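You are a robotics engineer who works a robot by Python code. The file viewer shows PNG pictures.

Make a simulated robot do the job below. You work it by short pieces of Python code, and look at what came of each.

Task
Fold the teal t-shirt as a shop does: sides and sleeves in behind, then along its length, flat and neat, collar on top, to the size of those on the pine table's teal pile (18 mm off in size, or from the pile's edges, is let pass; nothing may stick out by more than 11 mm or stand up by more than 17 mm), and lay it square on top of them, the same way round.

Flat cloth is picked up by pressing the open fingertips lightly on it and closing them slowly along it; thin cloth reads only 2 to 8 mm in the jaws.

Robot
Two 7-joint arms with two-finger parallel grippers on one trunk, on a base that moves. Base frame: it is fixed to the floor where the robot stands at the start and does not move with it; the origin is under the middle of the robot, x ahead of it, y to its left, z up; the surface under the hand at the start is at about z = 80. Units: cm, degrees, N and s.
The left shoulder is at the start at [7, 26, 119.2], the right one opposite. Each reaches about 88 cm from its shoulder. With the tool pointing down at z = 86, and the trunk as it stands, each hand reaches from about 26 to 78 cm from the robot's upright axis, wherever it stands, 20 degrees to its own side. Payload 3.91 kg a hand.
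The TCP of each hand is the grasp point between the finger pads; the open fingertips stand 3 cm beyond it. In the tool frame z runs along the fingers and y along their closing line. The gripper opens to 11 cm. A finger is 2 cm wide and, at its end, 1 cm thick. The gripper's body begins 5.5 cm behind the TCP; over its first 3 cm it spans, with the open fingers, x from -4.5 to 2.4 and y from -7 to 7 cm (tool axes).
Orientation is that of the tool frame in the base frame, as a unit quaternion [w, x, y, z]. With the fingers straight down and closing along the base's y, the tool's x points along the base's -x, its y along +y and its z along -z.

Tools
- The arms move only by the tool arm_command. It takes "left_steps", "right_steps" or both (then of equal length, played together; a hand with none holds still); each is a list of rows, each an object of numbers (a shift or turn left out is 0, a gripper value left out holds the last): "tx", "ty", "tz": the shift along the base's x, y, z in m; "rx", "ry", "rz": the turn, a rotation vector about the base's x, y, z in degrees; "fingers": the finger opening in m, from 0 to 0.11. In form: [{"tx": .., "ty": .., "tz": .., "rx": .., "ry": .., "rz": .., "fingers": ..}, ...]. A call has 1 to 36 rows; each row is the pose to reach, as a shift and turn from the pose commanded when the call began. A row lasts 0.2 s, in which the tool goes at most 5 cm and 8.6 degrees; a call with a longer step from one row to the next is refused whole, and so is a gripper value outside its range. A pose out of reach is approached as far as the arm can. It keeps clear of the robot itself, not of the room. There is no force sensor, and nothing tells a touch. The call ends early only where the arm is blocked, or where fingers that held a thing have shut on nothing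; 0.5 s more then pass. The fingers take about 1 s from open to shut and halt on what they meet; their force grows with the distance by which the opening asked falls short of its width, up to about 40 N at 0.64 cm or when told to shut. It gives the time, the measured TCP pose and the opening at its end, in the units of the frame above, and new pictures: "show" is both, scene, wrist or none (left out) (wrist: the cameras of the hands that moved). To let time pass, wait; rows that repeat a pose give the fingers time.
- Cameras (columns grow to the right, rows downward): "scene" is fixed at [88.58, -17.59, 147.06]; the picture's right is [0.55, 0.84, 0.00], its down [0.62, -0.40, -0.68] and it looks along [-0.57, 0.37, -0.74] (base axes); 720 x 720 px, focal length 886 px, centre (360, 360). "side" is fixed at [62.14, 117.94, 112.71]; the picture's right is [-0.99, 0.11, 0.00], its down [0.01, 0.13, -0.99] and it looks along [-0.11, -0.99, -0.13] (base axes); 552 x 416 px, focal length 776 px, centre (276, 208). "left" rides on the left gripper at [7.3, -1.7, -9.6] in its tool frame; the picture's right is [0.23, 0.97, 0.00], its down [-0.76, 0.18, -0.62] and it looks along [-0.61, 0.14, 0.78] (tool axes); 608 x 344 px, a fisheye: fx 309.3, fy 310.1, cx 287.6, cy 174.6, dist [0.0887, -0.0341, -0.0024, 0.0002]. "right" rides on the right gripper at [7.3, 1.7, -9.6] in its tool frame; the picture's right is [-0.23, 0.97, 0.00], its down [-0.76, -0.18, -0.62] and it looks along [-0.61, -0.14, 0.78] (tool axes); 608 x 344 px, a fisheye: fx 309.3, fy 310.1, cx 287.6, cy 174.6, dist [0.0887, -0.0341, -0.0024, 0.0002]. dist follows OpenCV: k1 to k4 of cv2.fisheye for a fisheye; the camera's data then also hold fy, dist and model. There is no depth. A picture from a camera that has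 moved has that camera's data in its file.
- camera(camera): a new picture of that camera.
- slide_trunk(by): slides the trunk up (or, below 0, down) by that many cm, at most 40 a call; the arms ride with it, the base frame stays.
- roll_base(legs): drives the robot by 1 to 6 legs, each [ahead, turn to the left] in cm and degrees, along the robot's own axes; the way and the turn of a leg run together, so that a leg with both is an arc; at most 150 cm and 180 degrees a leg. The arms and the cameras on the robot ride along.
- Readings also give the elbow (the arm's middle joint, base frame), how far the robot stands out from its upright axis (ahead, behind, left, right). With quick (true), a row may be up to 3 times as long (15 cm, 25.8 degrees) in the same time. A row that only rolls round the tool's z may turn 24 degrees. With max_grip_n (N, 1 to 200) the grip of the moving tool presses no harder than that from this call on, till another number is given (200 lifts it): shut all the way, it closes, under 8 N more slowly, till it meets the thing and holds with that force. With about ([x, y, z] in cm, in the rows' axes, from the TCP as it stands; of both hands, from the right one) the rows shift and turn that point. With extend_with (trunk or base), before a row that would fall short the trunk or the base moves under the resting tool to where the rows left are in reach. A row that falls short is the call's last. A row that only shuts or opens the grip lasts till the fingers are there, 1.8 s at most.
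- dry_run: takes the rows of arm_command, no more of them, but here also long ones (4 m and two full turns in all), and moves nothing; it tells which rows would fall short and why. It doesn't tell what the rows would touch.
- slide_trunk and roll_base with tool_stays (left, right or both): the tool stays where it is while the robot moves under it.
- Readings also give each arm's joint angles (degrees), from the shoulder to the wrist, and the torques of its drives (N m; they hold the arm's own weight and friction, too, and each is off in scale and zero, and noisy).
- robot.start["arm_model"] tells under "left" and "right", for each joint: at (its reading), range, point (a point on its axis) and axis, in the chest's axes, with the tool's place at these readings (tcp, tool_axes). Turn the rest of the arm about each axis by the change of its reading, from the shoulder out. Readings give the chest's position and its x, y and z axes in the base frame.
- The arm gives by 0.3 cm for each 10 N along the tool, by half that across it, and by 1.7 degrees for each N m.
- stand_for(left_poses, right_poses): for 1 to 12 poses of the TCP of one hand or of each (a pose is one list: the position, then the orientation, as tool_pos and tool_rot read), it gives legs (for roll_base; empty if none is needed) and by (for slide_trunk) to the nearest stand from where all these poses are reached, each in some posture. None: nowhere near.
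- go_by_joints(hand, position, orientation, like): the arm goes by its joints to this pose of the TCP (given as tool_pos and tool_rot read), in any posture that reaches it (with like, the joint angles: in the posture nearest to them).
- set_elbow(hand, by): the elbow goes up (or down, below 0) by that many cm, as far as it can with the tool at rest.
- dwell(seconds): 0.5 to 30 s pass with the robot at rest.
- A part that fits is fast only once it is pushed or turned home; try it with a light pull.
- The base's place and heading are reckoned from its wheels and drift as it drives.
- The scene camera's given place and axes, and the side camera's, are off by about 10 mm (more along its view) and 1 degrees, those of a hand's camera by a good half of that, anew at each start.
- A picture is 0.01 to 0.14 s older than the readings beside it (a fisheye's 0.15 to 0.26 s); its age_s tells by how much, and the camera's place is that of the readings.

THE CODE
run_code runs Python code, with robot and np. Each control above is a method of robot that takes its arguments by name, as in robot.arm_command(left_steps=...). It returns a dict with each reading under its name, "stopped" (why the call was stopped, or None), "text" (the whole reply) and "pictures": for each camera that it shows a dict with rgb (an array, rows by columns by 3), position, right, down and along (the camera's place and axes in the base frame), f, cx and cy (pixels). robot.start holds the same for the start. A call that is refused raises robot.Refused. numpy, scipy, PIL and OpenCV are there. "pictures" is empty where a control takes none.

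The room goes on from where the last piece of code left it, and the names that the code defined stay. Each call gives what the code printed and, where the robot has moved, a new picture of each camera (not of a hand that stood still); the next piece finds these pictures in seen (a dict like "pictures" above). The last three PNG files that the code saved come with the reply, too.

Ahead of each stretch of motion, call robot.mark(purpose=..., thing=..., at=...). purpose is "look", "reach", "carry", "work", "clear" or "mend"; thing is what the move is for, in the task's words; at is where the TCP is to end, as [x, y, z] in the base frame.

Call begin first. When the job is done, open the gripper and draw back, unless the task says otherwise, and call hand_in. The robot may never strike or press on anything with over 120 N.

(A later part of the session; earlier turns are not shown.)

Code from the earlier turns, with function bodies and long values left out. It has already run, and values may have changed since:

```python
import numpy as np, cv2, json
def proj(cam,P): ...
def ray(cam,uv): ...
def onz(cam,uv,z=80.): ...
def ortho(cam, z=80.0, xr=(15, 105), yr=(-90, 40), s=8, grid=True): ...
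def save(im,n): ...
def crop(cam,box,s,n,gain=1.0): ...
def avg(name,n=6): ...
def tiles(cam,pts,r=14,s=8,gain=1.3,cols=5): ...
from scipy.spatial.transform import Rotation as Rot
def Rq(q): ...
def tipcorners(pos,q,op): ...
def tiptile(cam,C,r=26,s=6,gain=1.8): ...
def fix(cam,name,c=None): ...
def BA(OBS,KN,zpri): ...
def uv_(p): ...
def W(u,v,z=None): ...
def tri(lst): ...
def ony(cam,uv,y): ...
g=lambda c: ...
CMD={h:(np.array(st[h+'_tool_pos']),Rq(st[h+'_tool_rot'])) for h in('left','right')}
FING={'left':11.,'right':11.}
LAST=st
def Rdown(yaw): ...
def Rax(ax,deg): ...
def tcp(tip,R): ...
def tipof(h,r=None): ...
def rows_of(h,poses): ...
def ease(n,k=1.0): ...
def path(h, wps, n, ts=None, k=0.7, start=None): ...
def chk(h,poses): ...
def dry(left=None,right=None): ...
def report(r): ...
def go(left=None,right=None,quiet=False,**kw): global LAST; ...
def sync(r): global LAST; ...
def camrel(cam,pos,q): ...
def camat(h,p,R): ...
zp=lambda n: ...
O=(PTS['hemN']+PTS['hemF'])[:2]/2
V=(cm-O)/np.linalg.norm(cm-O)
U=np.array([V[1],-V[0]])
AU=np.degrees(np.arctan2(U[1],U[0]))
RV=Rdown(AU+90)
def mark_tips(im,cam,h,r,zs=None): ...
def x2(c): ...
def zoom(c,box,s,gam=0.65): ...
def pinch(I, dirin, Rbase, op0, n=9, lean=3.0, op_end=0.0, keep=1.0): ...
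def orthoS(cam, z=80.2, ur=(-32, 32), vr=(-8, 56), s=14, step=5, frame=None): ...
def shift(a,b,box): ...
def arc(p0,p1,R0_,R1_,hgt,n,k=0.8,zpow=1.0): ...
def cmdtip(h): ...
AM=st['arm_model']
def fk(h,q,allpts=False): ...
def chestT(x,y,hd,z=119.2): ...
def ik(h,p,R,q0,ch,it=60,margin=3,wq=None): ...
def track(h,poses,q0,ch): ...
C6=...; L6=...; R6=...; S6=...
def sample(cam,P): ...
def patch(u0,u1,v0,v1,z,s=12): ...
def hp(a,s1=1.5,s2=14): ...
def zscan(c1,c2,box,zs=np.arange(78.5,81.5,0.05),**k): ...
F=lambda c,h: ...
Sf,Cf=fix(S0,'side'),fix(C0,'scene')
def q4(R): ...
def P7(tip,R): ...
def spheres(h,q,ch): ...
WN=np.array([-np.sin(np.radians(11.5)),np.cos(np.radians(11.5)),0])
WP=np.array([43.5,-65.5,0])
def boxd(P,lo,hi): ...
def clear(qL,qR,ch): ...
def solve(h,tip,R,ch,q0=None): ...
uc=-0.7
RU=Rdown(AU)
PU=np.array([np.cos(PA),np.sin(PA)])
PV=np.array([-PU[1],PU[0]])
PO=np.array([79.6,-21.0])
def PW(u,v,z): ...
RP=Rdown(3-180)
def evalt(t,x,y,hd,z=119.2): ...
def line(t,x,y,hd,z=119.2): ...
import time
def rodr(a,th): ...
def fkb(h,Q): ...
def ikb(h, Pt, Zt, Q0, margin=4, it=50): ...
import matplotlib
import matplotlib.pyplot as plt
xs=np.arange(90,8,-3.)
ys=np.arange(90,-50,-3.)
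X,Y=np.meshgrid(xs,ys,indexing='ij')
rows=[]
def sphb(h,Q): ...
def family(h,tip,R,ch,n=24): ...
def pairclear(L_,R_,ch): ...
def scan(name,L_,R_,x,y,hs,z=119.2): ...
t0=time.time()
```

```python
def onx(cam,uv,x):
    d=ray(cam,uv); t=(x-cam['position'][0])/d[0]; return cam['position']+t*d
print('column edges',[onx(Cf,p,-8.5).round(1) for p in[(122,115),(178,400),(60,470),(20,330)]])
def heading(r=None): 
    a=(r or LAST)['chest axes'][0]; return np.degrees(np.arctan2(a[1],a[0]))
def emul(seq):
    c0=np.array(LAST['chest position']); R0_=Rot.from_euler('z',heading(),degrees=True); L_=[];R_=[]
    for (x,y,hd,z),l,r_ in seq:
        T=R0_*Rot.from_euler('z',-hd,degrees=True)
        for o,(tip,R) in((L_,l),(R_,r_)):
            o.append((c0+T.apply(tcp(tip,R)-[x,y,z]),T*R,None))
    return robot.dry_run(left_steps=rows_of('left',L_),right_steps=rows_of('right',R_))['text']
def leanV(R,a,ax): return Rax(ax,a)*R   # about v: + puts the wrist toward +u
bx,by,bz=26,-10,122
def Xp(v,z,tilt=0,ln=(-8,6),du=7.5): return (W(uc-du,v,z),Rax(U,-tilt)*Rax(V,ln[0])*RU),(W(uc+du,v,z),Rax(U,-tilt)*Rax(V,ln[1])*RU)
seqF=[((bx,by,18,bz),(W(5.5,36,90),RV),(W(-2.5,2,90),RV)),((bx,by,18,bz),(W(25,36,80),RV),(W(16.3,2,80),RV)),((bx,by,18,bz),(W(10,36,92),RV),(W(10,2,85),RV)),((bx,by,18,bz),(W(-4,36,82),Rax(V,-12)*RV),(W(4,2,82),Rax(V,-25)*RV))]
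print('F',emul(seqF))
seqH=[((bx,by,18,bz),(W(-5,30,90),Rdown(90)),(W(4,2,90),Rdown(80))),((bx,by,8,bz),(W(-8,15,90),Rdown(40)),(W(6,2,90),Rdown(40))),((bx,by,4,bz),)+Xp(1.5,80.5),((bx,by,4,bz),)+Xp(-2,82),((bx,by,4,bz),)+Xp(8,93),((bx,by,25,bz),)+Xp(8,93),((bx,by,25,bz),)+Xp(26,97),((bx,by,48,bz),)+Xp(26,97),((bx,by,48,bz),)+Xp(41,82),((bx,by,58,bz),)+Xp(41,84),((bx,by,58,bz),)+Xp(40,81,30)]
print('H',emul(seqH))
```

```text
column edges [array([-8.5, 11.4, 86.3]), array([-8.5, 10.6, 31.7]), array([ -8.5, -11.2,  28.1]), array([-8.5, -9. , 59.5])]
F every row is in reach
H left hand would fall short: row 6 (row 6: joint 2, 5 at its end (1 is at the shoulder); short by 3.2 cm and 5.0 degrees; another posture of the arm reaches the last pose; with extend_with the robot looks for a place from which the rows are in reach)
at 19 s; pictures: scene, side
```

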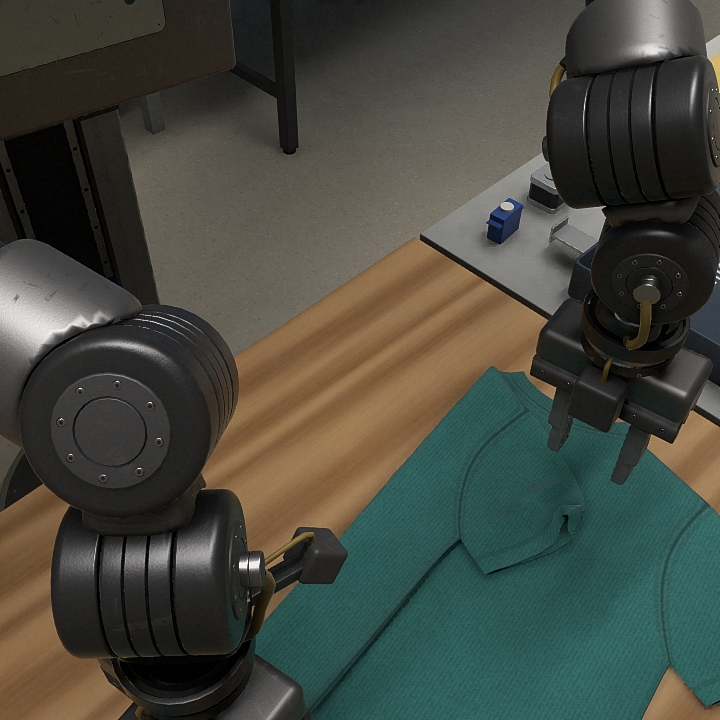

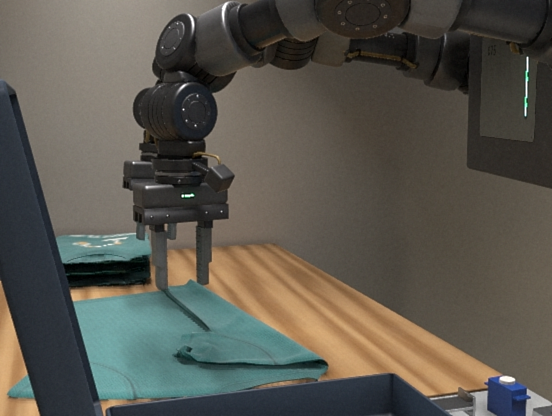

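```python
pre=[((bx,by,18,bz),(W(-5,30,90),Rdown(90)),(W(4,2,90),Rdown(80))),((bx,by,8,bz),(W(-8,15,90),Rdown(40)),(W(6,2,90),Rdown(40)))]
for du,ln in((3,(0,0)),(6,(0,0)),(7,(0,0)),(7.5,(0,0)),(7.5,(-5,3))):
    print(du,ln,emul(pre+[((bx,by,4,bz),)+Xp(1.5,80.5,0,ln,du)])[:300])
def pair(c,z,ang,tilt,ln=(0,0),du=7.5):
    a=np.radians(ang); u=np.array([np.cos(a),np.sin(a)]); v=np.array([-u[1],u[0]]); R=Rdown(ang)
    return (np.r_[c-du*u,z],Rax(u,-tilt)*Rax(v,ln[0])*R),(np.r_[c+du*u,z],Rax(u,-tilt)*Rax(v,ln[1])*R)
def front(hd,d): return np.array([bx,by])+d*np.array([np.cos(np.radians(hd)),np.sin(np.radians(hd))])
for bz2 in(122,132,140):
    seqL=pre[:1]+[((bx,by,58,bz),)+Xp(34,90),((bx,by,58,bz),)+Xp(40,81,30),((bx,by,58,bz2),)+pair(front(58,48),112,10,0,(-8,6)),((bx,by,58,bz2),)+pair(front(58,52),112,-30,0,(-8,6)),((bx,by,-30,bz2),)+pair(front(-30,58),112,-150,0,(-5,5)),
      ((bx,by,-30,bz2),)+pair(PW(0,-22,0)[:2],110,-177,-10,(0,8)),((bx,by,-30,bz2),)+pair(PW(0,-17,0)[:2],102,-177,-12,(0,8)),((bx,by,-15,bz2),)+pair(PW(0,-17,0)[:2],102,-177,-12,(0,8)),((bx,by,-15,bz2),)+pair(PW(0,-6,0)[:2],88,-177,-18,(0,8))]
    print(bz2,emul(seqL))
print(pair(PW(0,-6,0)[:2],88,-177,-18,(0,8))[1][1].apply([0,0,1]))
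```

```text
3 (0, 0) left hand would fall short: row 3 (row 3: the arm would meet the other arm; short by 5.6 cm and 6.0 degrees; another posture of the arm reaches the last pose; with extend_with the robot looks for a place from which the rows are in reach)
right hand would fall short: row 3 (row 3: the arm would meet 
6 (0, 0) every row is in reach
7 (0, 0) every row is in reach
7.5 (0, 0) every row is in reach
7.5 (-5, 3) every row is in reach
122 left hand would fall short: row 5, 6, 7, 9, 10 (row 5: joint 5, 7 at its end (1 is at the shoulder); short by 2.5 cm and 92.0 degrees; another posture of the arm reaches the last pose; with extend_with the robot looks for a place from which the rows are in reach)
right hand would fall short: row 5, 6, 7, 8, 9, 10 (row 5: joint 3, 7 at its end (1 is at the shoulder); short by 0.7 cm and 85.0 degrees; another posture of the arm reaches the last pose; with extend_with the robot looks for a place from which the rows are in reach)
132 left hand would fall short: row 5, 6, 7, 9 (row 5: joint 5, 7 at its end (1 is at the shoulder); short by 2.6 cm and 96.0 degrees; another posture of the arm reaches the last pose; with extend_with the robot looks for a place from which the rows are in reach)
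right hand would fall short: row 5, 6, 7, 8, 9, 10 (row 5: joint 3, 7 at its end (1 is at the shoulder); short by 0.7 cm and 86.0 degrees; another posture of the arm reaches the last pose; with extend_with the robot looks for a place from which the rows are in reach)
140 left hand would fall short: row 5, 6, 7, 9, 10 (row 5: joint 5, 7 at its end (1 is at the shoulder); short by 2.5 cm and 94.0 degrees; another posture of the arm reaches the last pose; with extend_with the robot looks for a place from which the rows are in reach)
right hand would fall short: row 5, 6, 7, 8, 9, 10 (row 5: joint 3, 7 at its end (1 is at the shoulder); short by 0.6 cm and 87.0 degrees; another posture of the arm reaches the last pose; with extend_with the robot looks for a place from which the rows are in reach)
[ 0.15499768 -0.29830653 -0.9418009 ]
at 19 s; pictures: scene, side
```

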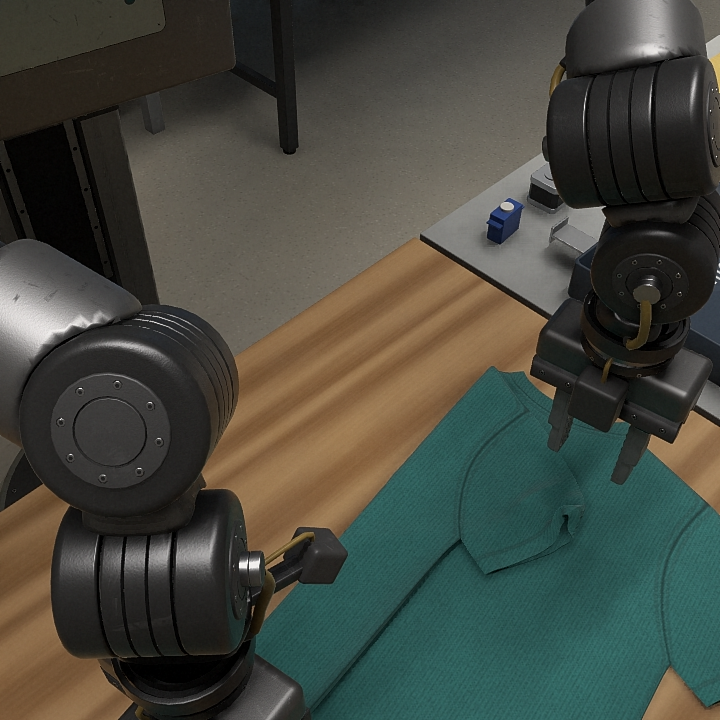

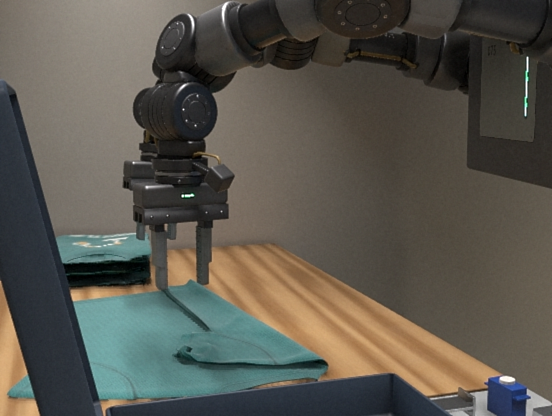

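```python
def rows_of(h,poses):
    p0,R0=CMD[h]; out=[]; prev=np.zeros(3)
    for p,R,f in poses:
        d=(p-p0)/100; rv=np.degrees((R*R0.inv()).as_rotvec()); n=np.linalg.norm(rv)
        if n>1e-6:
            alt=rv-360*rv/n
            if np.linalg.norm(alt-prev)<np.linalg.norm(rv-prev): rv=alt
        prev=rv
        row=dict(tx=float(d[0]),ty=float(d[1]),tz=float(d[2]),rx=float(rv[0]),ry=float(rv[1]),rz=float(rv[2]))
        if f is not None: row['fingers']=float(np.clip(f/100,0,0.11))
        out.append(row)
    return out
def mkL(bx,by,bz2,h0,h1):
    def front(hd,d): return np.array([bx,by])+d*np.array([np.cos(np.radians(hd)),np.sin(np.radians(hd))])
    return [((bx,by,18,bz),(W(-5,30,90),Rdown(90)),(W(4,2,90),Rdown(80))),((bx,by,58,bz2),)+pair(front(58,48),112,10,0,(-8,6)),((bx,by,58,bz2),)+pair(front(58,52),112,-30,0,(-8,6)),((bx,by,h0,bz2),)+pair(front(h0,58),112,-150,0,(-5,5)),
      ((bx,by,h0,bz2),)+pair(PW(0,-22,0)[:2],110,-177,-10,(4,8)),((bx,by,h0,bz2),)+pair(PW(0,-17,0)[:2],102,-177,-12,(4,8)),((bx,by,h1,bz2),)+pair(PW(0,-17,0)[:2],102,-177,-12,(4,8)),((bx,by,h1,bz2),)+pair(PW(0,-6,0)[:2],88,-177,-18,(0,4))]
for b in[(26,-10),(27,-13)]:
  for bz2 in(122,132):
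    print(b,bz2,emul(mkL(*b,bz2,-27,-13)))
```

```text
(26, -10) 122 left hand would fall short: row 7 (row 7: joint 2 at its end (1 is at the shoulder); short by 3.1 cm and 3.0 degrees; another posture of the arm reaches the last pose; with extend_with the robot looks for a place from which the rows are in reach)
(26, -10) 132 left hand would fall short: row 7 (row 7: joint 2, 3 at its end (1 is at the shoulder); short by 3.1 cm and 3.0 degrees; another posture of the arm reaches the last pose; with extend_with the robot looks for a place from which the rows are in reach)
(27, -13) 122 right hand would fall short: row 8 (row 8: joint 5, 7 at its end (1 is at the shoulder); short by 10.2 cm and 13.0 degrees; the last pose is in reach with the trunk moved by 5.0 cm; with extend_with the robot looks for a place from which the rows are in reach)
(27, -13) 132 every row is in reach
at 19 s; pictures: scene, side
```

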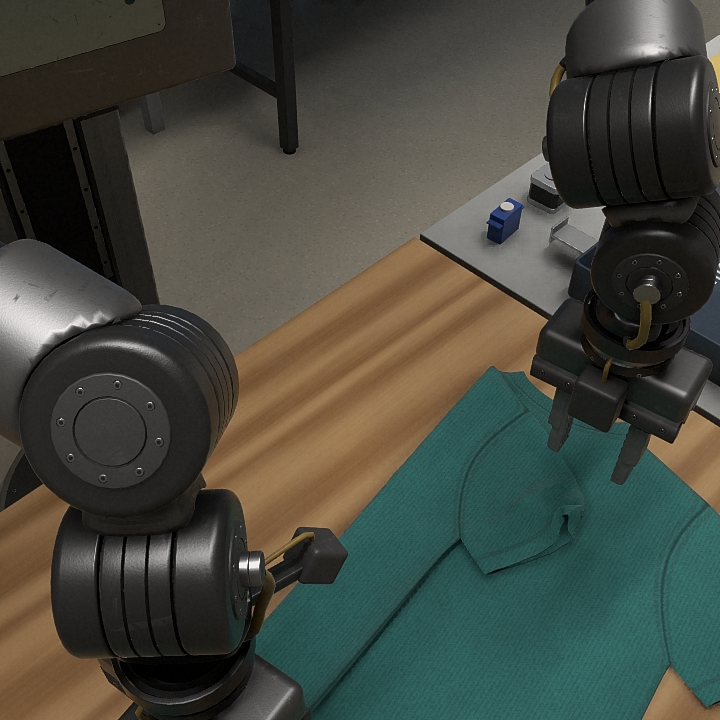

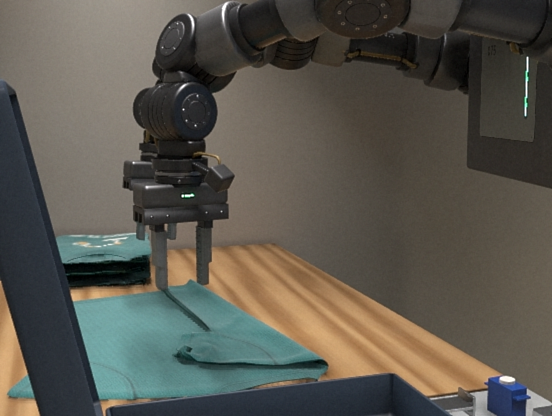

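```python
ims=[orthoS(fix(c,n),81.5,ur=(-1,10),vr=(30,42),s=45,step=1) for c,n in((C6,'scene'),(L6,'left'))]
ims=[np.clip((i.astype(float)-40)*2.0,0,255).astype(np.uint8) for i in ims]
save(np.hstack(ims),'a.png')
Sf=fix(S6,'side'); im=zoom(S6,(160,325,230,375),14)
for u in range(0,9):
    for z in(80.5,81,81.5,82,82.5):
        p=(proj(Sf,W(u,36.5,z))-(160,325))*14; cv2.circle(im,tuple(p.round().astype(int)),2,(255,0,0),-1)
        if z==82.5: cv2.putText(im,str(u),tuple((p+[-4,-8]).round().astype(int)),0,.5,(255,255,0),1)
save(im,'b.png')
```

```text
at 19 s; pictures: a.png, b.png
```

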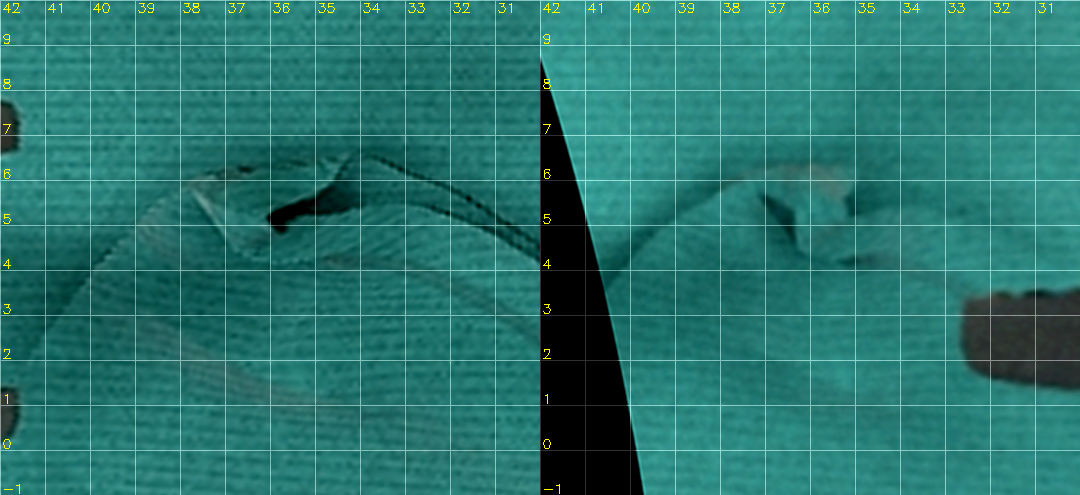

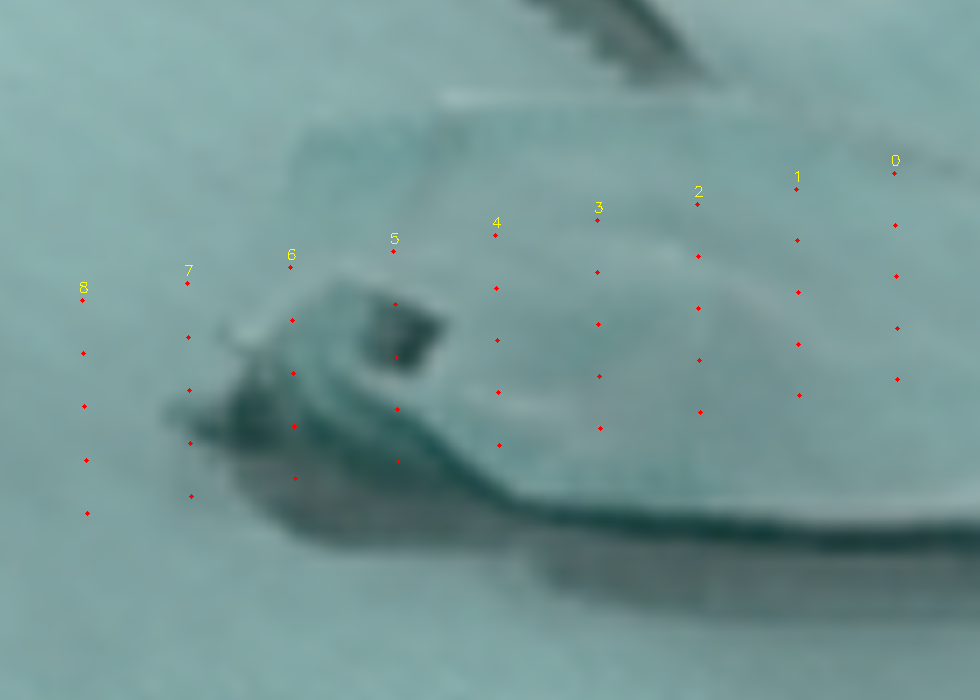

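```python
def spread(I,dirout,Rbase,op0,op1,n,lean):
    d3=np.r_[dirout,0]; T=Rax(np.cross(d3,[0,0,1.]),lean); R=T*Rbase
    return [(tcp(np.asarray(I)+T.apply(d3)*op/2,R),R,float(op)) for op in np.linspace(op0,op1,n+1)]
sp=spread(W(1.7,36.0,80.6),U,RV,1.2,6.2,7,3.0)
t0_=sp[0][0]+sp[0][1].apply([0,0,3])
pl=path('left',[(t0_+[0,0,3],sp[0][1],1.2),(t0_,sp[0][1],1.2)],8,ts=[0.6,1])+sp[1:]
t1_=sp[-1][0]+sp[-1][1].apply([0,0,3])
FING['left']=6.2
up=path('left',[(t1_+[0,0,7],RV,6.2)],4,start=(sp[-1][0],sp[-1][1]))
FING['left']=4.4
pl=pl+up
d=dry(pl,None)
if 'every row' in d['text']:
    robot.mark(purpose='work',thing='teal t-shirt: smooth the turned-up sleeve corner',at=[float(x) for x in sp[-1][0]])
    r=go(pl,None)
    C7=avg('scene',3); L7=avg('left',3); S7=avg('side',3)
    ims=[orthoS(fix(c,n),81.2,ur=(-1,10),vr=(30,42),s=45,step=1) for c,n in((C7,'scene'),(L7,'left'))]
    save(np.hstack([np.clip((i.astype(float)-40)*2.0,0,255).astype(np.uint8) for i in ims]),'a.png'); save(zoom(S7,(150,325,230,375),12),'b.png')
```

```text
left max step [2.3 1. ]
every row is in reach
left tip [63.17 20.67 87.76] err [-0.06 -0.05 -0.  ] [ 0.2 -0.1 -0. ] open 6.23 
   q [102.2, 14.4, -124.5, 70.0, -64.0, 21.4, 78.2] tq [25.34, 1.14, 6.04, -3.97, 0.08, 0.07, 0.19] elbow [43.8, 32.9, 125.3]
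right tip [ 68.7  -13.62  90.02] err [-0.    0.    0.02] [ 0.1  0.2 -0. ] open 4.4 
   q [102.4, 0.4, -132.2, 51.5, -58.5, 33.0, -143.8] tq [23.51, 2.63, 4.17, -4.53, 0.11, -0.03, 0.04] elbow [44.4, -24.0, 125.3]
t 23.3 stopped None chest [0.01, -0.0, 119.15] base [0.28, 0.14, 0.1]
at 23 s; pictures: scene, left, side, a.png, b.png
```

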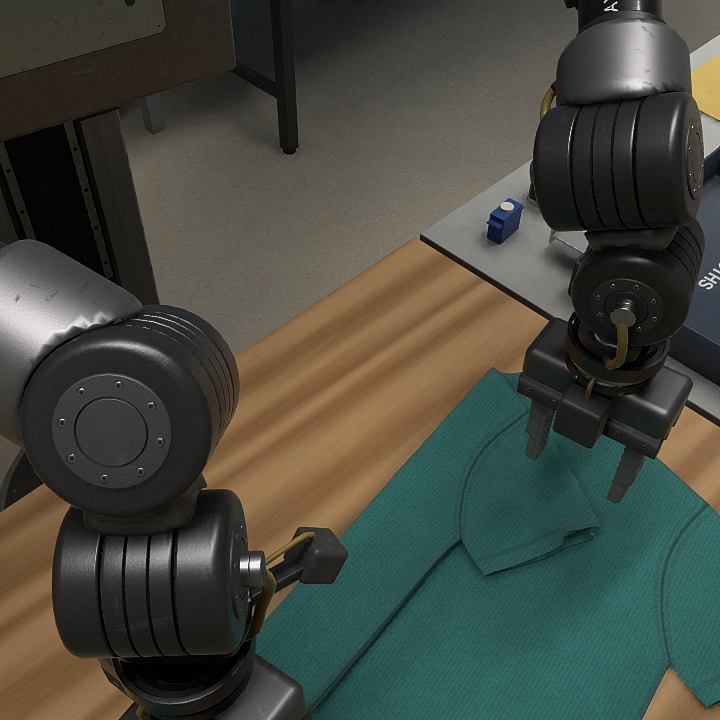

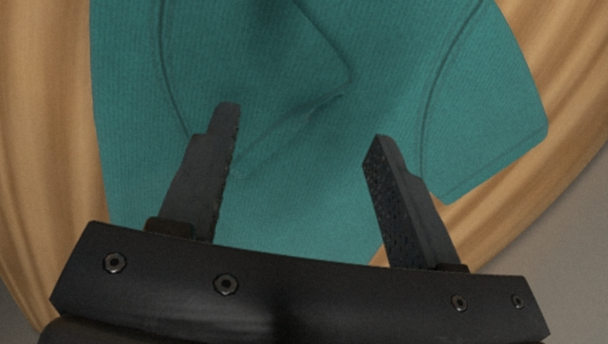

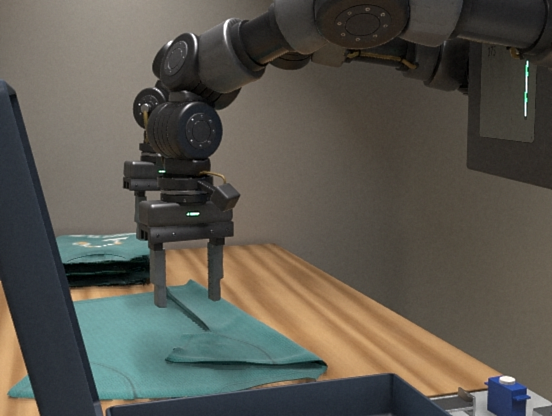

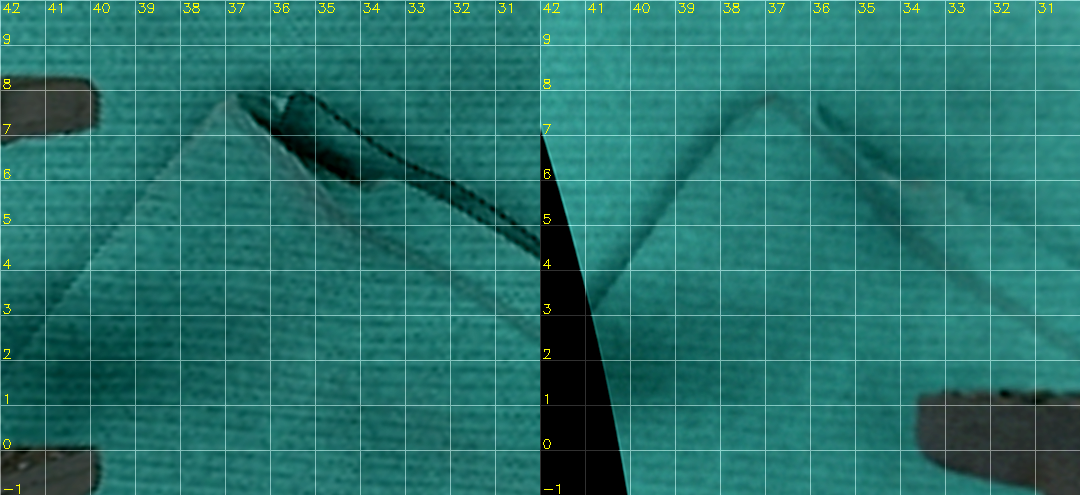

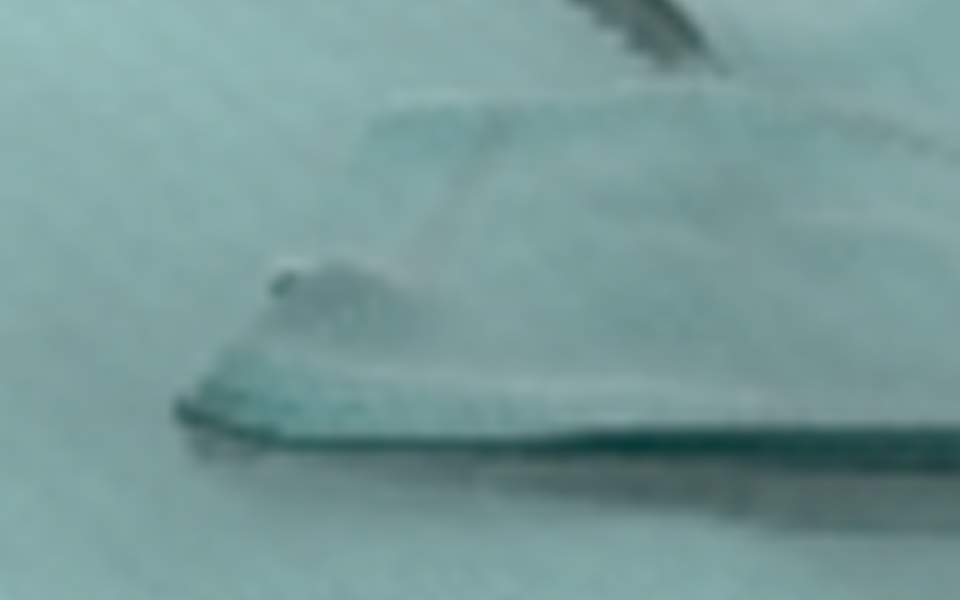

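```python
bx,by,bz=25.5,-10,119.2
seqF=[((bx,by,18,bz),(W(5.5,36,90),RV),(W(14,2,90),RV)),((bx,by,18,bz),(W(25.5,36,80),RV),(W(16.8,2,80),RV)),((bx,by,18,bz),(W(10,36,92),RV),(W(10,2,85),RV)),((bx,by,18,bz),(W(-4,36,82),Rax(V,-10)*RV),(W(4,2,82),Rax(V,-25)*RV)),((bx,by,18,bz),(W(-6,36,88),Rax(V,0)*RV),(W(2,2,88),Rax(V,-10)*RV))]
print('F',emul(seqF))
seqH=[((bx,by,18,bz),(W(-5,30,90),Rdown(90)),(W(4,2,90),Rdown(80))),((bx,by,8,bz),(W(-8,15,90),Rdown(40)),(W(6,2,90),Rdown(40))),((bx,by,3,bz),)+Xp(1.5,80.5,0,(-4,3)),((bx,by,3,bz),)+Xp(-2,82),((bx,by,3,bz),)+Xp(10,93),((bx,by,22,bz),)+Xp(10,93),((bx,by,22,bz),)+Xp(27,97),((bx,by,48,bz),)+Xp(27,97),((bx,by,48,bz),)+Xp(41,82),((bx,by,58,bz),)+Xp(41,84),((bx,by,58,bz),)+Xp(40,81,30)]
print('H',emul(seqH))
def simlegs(legs,x=0.,y=0.,h=0.):
    out=[]
    for a,t in legs:
        for i in range(20):
            h+=t/40; x+=a/20*np.cos(np.radians(h)); y+=a/20*np.sin(np.radians(h)); h+=t/40; out.append((x,y,h))
    return out
pl=path('left',[([46,18,92],Rdown(AU+90-18),4.4)],8); pr=path('right',[([59,-13,92],Rdown(AU+90-18),4.4)],8)
qL=track('left',pl,LAST['left_joint angles'],chestT(0,0,0))[-1][0]; qR=track('right',pr,LAST['right_joint angles'],chestT(0,0,0))[-1][0]
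for legs in([[0,-21.5],[27.4,0],[0,39.5]],[[0,-33],[27.6,23],[0,28]]):
    tr=simlegs(legs); print(np.round(tr[-1],1),{k:round(min(clear(qL,qR,chestT(*p))[k] for p in tr),1) for k in('wall','case')})
dry(pl,pr)
```

```text
F every row is in reach
H every row is in reach
[ 25.5 -10.   18. ] {'wall': np.float64(3.4), 'case': np.float64(21.7)}
[ 25.5 -10.   18. ] {'wall': np.float64(8.3), 'case': np.float64(21.7)}
left max step [3.1 3.1]
right max step [1.7 3.2]
every row is in reach
at 23 s; pictures: scene, side
```

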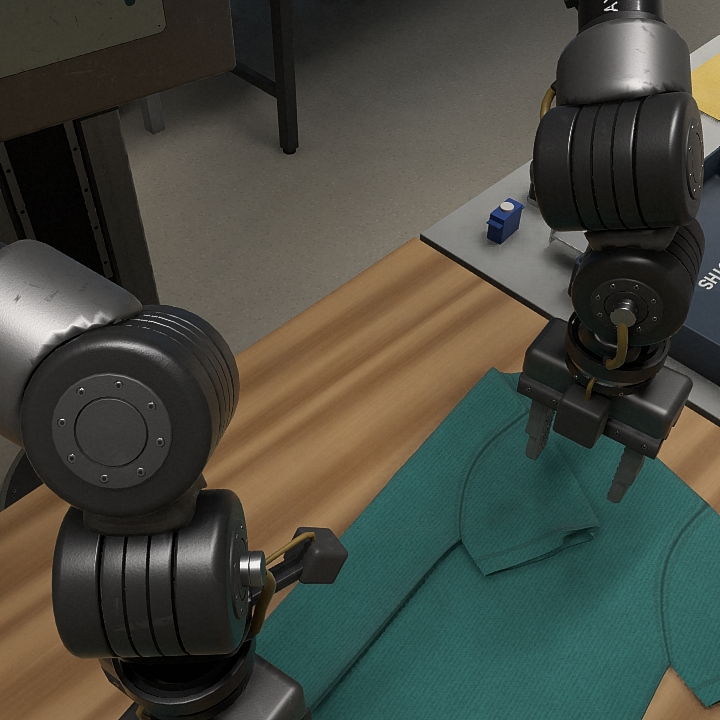

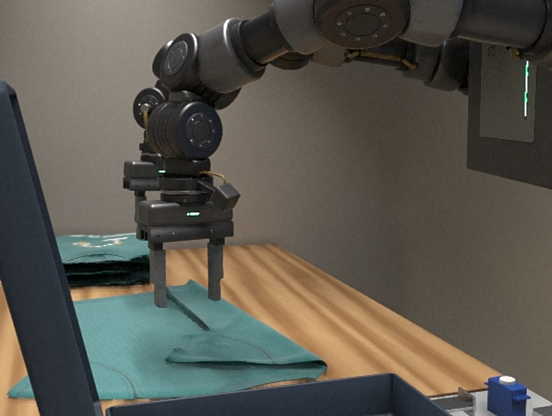

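```python
robot.mark(purpose='reach',thing='teal t-shirt, far hem corner and sleeve',at=[86.5,-6.8,93.0])
pr=path('right',[([59,-14.5,91],Rdown(AU+90-18),4.4)],6); pl=path('left',[([63,19.5,90],Rdown(AU+90-18),4.4)],6)
r=go(pl,pr,quiet=True)
qL,qR=r['left_joint angles'],r['right_joint angles']; tr=simlegs([[0,-33],[27.6,23],[0,28]])
cl={k:round(min(clear(qL,qR,chestT(*p))[k] for p in tr),1) for k in('wall','case')}; print(cl)
if min(cl.values())>4:
    r=robot.roll_base(legs=[[0,-33],[27.6,23],[0,28]]); print(r['text']); sync(r)
    C8=avg('scene',3); L8=avg('left',4); R8=avg('right',4); S8=avg('side',3); st8=r
```

```text
{'wall': np.float64(7.2), 'case': np.float64(11.5)}
t: 30.6
left_tool_pos: [78.96, 28.5, 93.01]
left_tool_rot: [-0.001, 0.562, 0.827, 0.0]
left_opening: 4.31
left_joint angles: [105.5, 13.0, -126.3, 71.5, -63.2, 24.3, 62.7]
left_joint torques: [25.78, 1.27, 6.29, -4.14, 0.16, -0.06, 0.22]
left_elbow: [56.6, 34.2, 127.4]
right_tool_pos: [85.92, -5.07, 94.07]
right_tool_rot: [0.0, 0.561, 0.828, -0.001]
right_opening: 4.4
right_joint angles: [105.9, 12.3, -119.1, 81.5, -66.9, 19.2, -114.3]
right_joint torques: [22.48, 0.93, 6.03, -2.47, -0.04, -0.05, 0.09]
right_elbow: [76.6, -26.0, 128.0]
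trunk travel left (down, up): [-70.2, 23.8]
robot x, y, heading: [25.36, -10.11, 18.3]
stands out: [69.0, 28.0, 40.0, 39.0]
chest position: [25.35, -9.86, 119.15]
chest axes: [[0.9491, 0.3151, 0.0002], [-0.3151, 0.9491, -0.0007], [-0.0004, 0.0006, 1.0]]
at 31 s; pictures: scene, right, left, side
```

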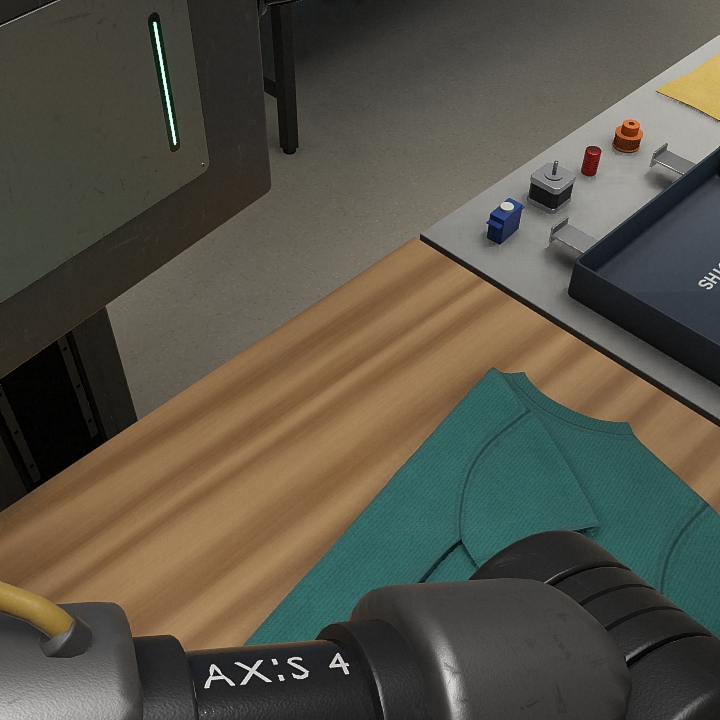

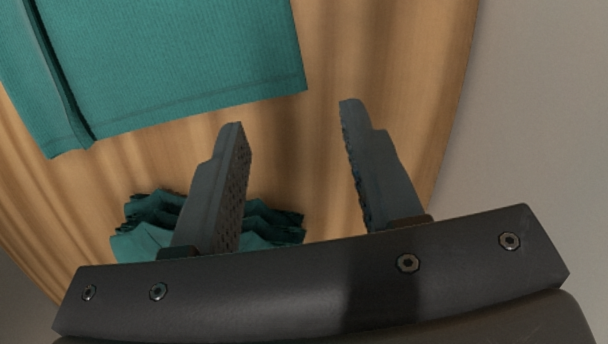

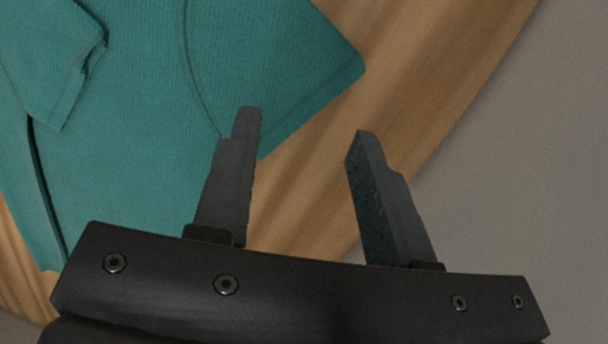

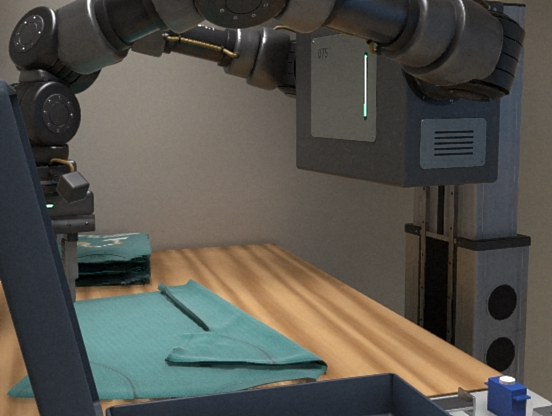

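```python
a={'hemF':(516.5,49),'foldH':(196,116)}; b={'hemF':(307,90),'foldH':(49,159)}
c={'slvFt':(547,135),'slvFb':(442,205),'pitF':(421,188),'nsb':(238,179)}; d={'slvFt':(365,71),'slvFb':(259,160),'nsb':(60,131)}
save(np.vstack([np.hstack([tiles(R6,a,cols=2),tiles(R8,b,cols=2)]),tiles(L7,c,cols=4),tiles(L8,d,cols=4)]),'a.png')
for cam,h,f in((R6,'right',a),(R8,'right',b),(L7,'left',c),(L8,'left',d)):
    print({n:uv_(onz(fix(cam,h),p,80.9 if n in('foldH','nsb') else 80.2)).round(2).tolist() for n,p in f.items()})
ch=np.array(st8['chest position']); CA=np.array(st8['chest axes']).T
for nm,cam,off,px in(('scene',C8,[12.9,17.5,-18.2],(271,188)),('side',S8,[12.9,-17.5,-18.2],(296.5,166)),('side',S8,[12.9,17.5,-18.2],(405,187))):
    print(nm,proj(fix(cam,nm),ch+CA@off).round(1),px)
```

```text
{'hemF': [17.7, -0.17], 'foldH': [-9.92, -0.11]}
{'hemF': [17.28, 0.78], 'foldH': [-10.49, 0.53]}
{'slvFt': [27.81, 37.42], 'slvFb': [21.2, 27.31], 'pitF': [17.86, 28.82], 'nsb': [1.95, 26.87]}
{'slvFt': [27.21, 38.44], 'slvFb': [21.06, 28.49], 'nsb': [2.26, 28.18]}
scene [272.  185.8] (271, 188)
side [297.5 168. ] (296.5, 166)
side [405.6 187.2] (405, 187)
at 31 s; pictures: a.png
```

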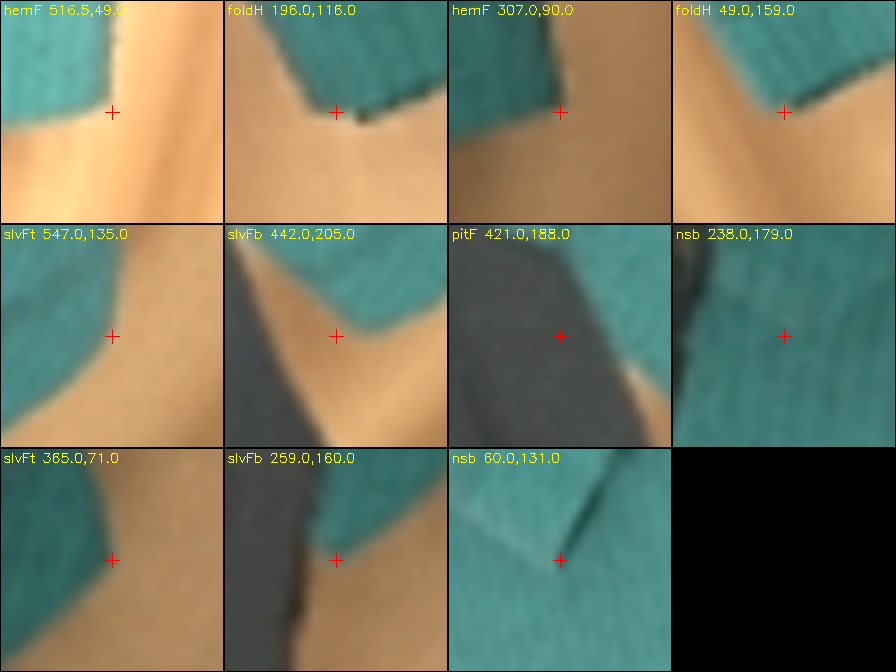

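```python
O0,U0,V0,PO0,PU0,PV0=O.copy(),U.copy(),V.copy(),PO.copy(),PU.copy(),PV.copy()
fix0=fix; DR=[np.zeros(2),0.0]
def R2d(a): a=np.radians(a); return np.array([[np.cos(a),-np.sin(a)],[np.sin(a),np.cos(a)]])
def setDR(d,a):
    global O,U,V,AU,RV,RU,PO,PU,PV
    DR[0]=np.array(d); DR[1]=a; M=R2d(a)
    O=M@O0+d; U=M@U0; V=M@V0; PO=M@PO0+d; PU=M@PU0; PV=M@PV0
    AU=np.degrees(np.arctan2(U[1],U[0])); RV=Rdown(AU+90); RU=Rdown(AU)
def fix(cam,name,c=None):
    o=fix0(cam,name,c)
    if name in('scene','side'):
        M=np.eye(3); M[:2,:2]=R2d(DR[1]); o['position']=M@o['position']+np.r_[DR[0],0]
        for k in('right','down','along'): o[k]=M@o[k]
    return o
def fitDR(true,reck):
    A=np.array(true)[:,:2]; B=np.array(reck)[:,:2]; a=A-A.mean(0); b=B-B.mean(0)
    th=np.degrees(np.arctan2((a[:,0]*b[:,1]-a[:,1]*b[:,0]).sum(),(a*b).sum())); d=B.mean(0)-R2d(th)@A.mean(0)
    print('DR',d.round(2),round(th,2),'res',(A@R2d(th).T+d-B).round(2).tolist()); return d,th
T_=[onz(fix(R6,'right'),(516,47.8),80.2),onz(fix(R6,'right'),(198.5,116.8),80.9),onz(fix(L7,'left'),(547,134),80.2),onz(fix(L7,'left'),(445.5,204.8),80.2)]
B_=[onz(fix(R8,'right'),(307.3,89.2),80.2),onz(fix(R8,'right'),(50,158.8),80.9),onz(fix(L8,'left'),(365,71),80.2),onz(fix(L8,'left'),(258.6,160),80.2)]
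setDR(*fitDR(T_,B_))
save(np.hstack([orthoS(fix(L8,'left'),80.3,ur=(-13,32),vr=(15,45),s=20),orthoS(fix(R8,'right'),80.3,ur=(-13,32),vr=(-10,15),s=20)]),'a.png')
save(orthoS(fix(C8,'scene'),80.6,ur=(-15,20),s=16),'b.png')
for h in('left','right'): print(h,uv_(tipof(h)).round(2))
```

```text
DR [-0.75  0.34] 0.24 res [[-0.11, -0.0], [0.12, 0.11], [-0.07, 0.01], [0.06, -0.12]]
left [22.86 36.63]
right [17.06  2.83]
at 31 s; pictures: a.png, b.png
```

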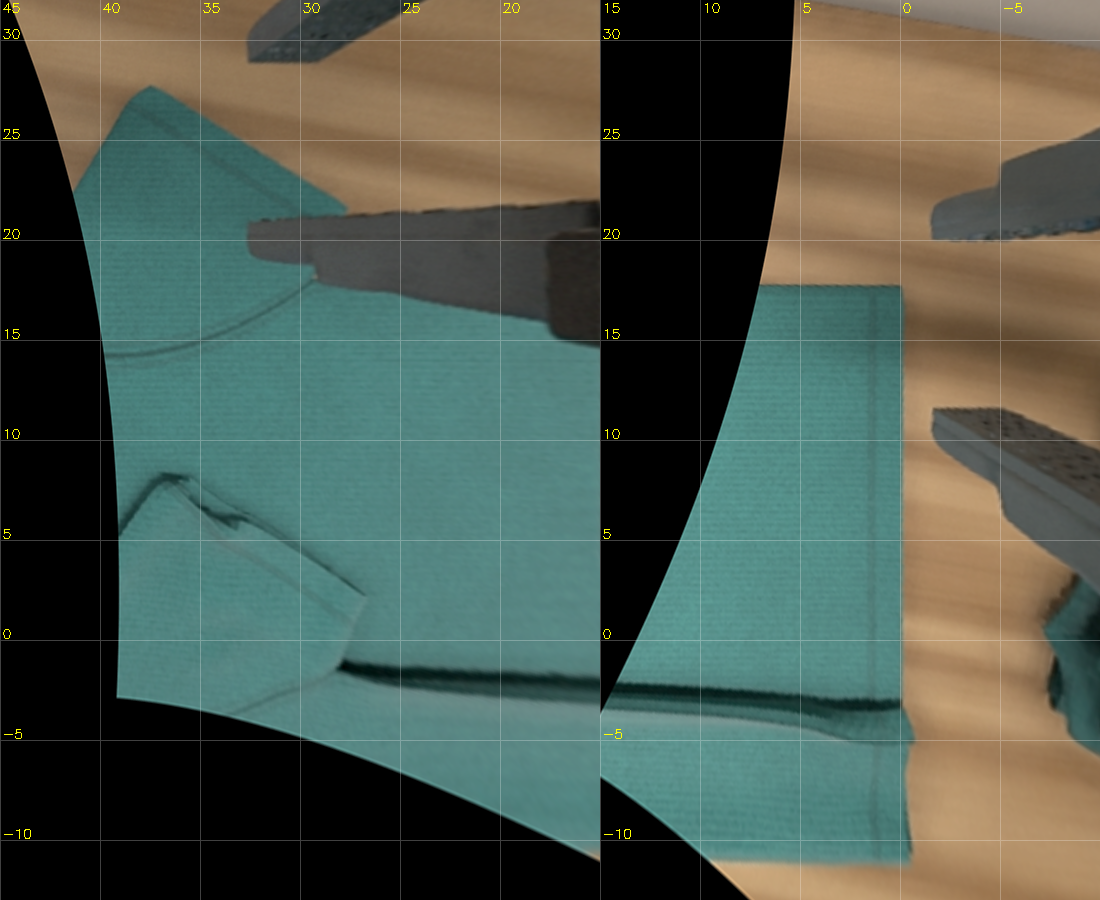

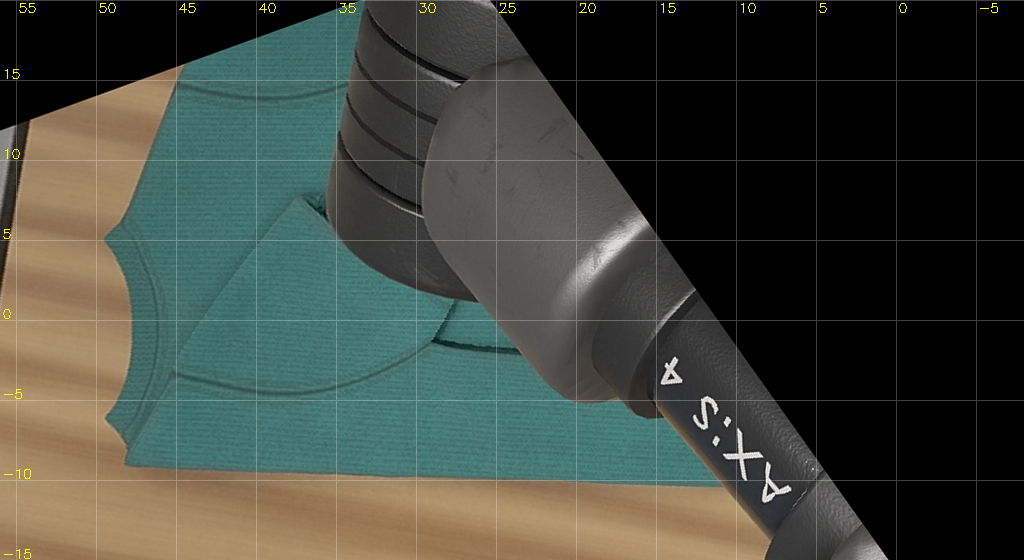

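```python
def pinch(I,dirin,Rbase,op0,n=8,lean=3.0,op_end=0.0,lag=0.0):
    d3=np.r_[dirin,0]; T=Rax(np.cross(d3,[0,0,1.]),lean); R=T*Rbase; out=[]
    for i in range(n+1):
        op=op0+(op_end-op0)*i/n; opl=op0+(op_end-op0)*max(i-lag,0)/n
        out.append((tcp(np.asarray(I)-T.apply(d3)*max(opl,0.35)/2,R),R,op))
    return out
def tp(p): return p[0]+p[1].apply([0,0,3.])
vR,vL=2.0,34.8; uR0,uL0=14.65,23.0
cR=pinch(W(uR0,vR,79.88),-U,RV,4.3); cL=pinch(W(uL0,vL,79.88),-U,RV,4.3)
pr=path('right',[(tp(cR[0])+[0,0,3],cR[0][1],None),(tp(cR[0]),cR[0][1],None)],9,ts=[0.65,1],k=0.9)
pl=path('left',[(tp(cL[0])+[0,0,3],cL[0][1],None),(tp(cL[0]),cL[0][1],None)],9,ts=[0.65,1],k=0.9)
d=dry(pl+cL[1:],pr+cR[1:])
if 'every row' in d['text']:
    robot.mark(purpose='reach',thing='teal t-shirt, far hem corner and sleeve',at=[float(x) for x in cR[0][0]])
    r=go(pl,pr)
    if all(0.1<tipof(h)[2]-cmdtip(h)[2]<0.8 for h in CMD) and not r['stopped']:
        L9=avg('left',2); R9=avg('right',2); C9=avg('scene',2)
        robot.mark(purpose='work',thing='teal t-shirt: pinch the far hem corner and sleeve',at=[float(x) for x in cR[-1][0]])
        r=go(cL[1:]+cL[-1:],cR[1:]+cR[-1:])
    L10=avg('left',3); R10=avg('right',3); C10=avg('scene',3)
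    save(np.vstack([zoom(R10,(200,60,420,190),5),zoom(L10,(200,60,420,190),5)]),'b.png')
    save(np.hstack([orthoS(fix(L10,'left'),80.3,ur=(-13,32),vr=(15,45),s=20),orthoS(fix(R10,'right'),80.3,ur=(-13,32),vr=(-10,15),s=20)]),'a.png')
    save(orthoS(fix(C10,'scene'),80.6,ur=(-15,20),s=16),'c.png')
    for h in('left','right'): print(h,uv_(tipof(h)).round(2))
```

```text
left max step [1.9 0.8]
right max step [2.  0.8]
every row is in reach
left tip [81.83 27.61 80.12] err [ 0.06 -0.04  0.36] [ 0.1 -0.3 -0.2] open 4.33 
   q [90.3, 3.1, -127.6, 44.7, -63.7, 28.1, 50.2] tq [23.66, 0.32, 4.88, -2.21, 0.23, 0.15, 0.2] elbow [60.0, 28.5, 117.5]
right tip [86.   -6.03 80.14] err [ 0.   -0.1   0.38] [ 0.1 -0.6 -0.2] open 4.4 
   q [94.3, 10.2, -123.4, 73.0, -60.8, 15.4, -118.1] tq [18.3, 0.23, 4.34, -0.94, 0.23, 0.24, 0.07] elbow [77.3, -24.5, 120.3]
t 32.7 stopped None chest [25.21, -9.97, 119.2] base [25.36, -10.11, 18.3]
left tip [80.   26.9  80.17] err [ 0.08 -0.02  0.3 ] [-0.   0.  -0.2] open 0.29 
   q [91.3, 7.1, -123.4, 54.4, -64.6, 22.2, 54.0] tq [21.97, 1.07, 4.37, -2.38, 0.01, -0.08, 0.17] elbow [59.1, 30.9, 118.39]
right tip [84.17 -6.62 80.21] err [0.03 0.03 0.34] [ 0.1 -0.2  0. ] open 0.35 
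   q [94.7, 12.2, -122.2, 79.0, -61.2, 12.8, -115.2] tq [17.53, 1.36, 3.78, -0.43, -0.25, 0.14, 0.09] elbow [77.6, -25.7, 120.6]
t 35.1 stopped None chest [25.28, -9.96, 119.17] base [25.36, -10.11, 18.3]
left [23.24 34.75]
right [14.87  2.02]
at 35 s; pictures: scene, right, left, side, b.png, a.png, c.png
```

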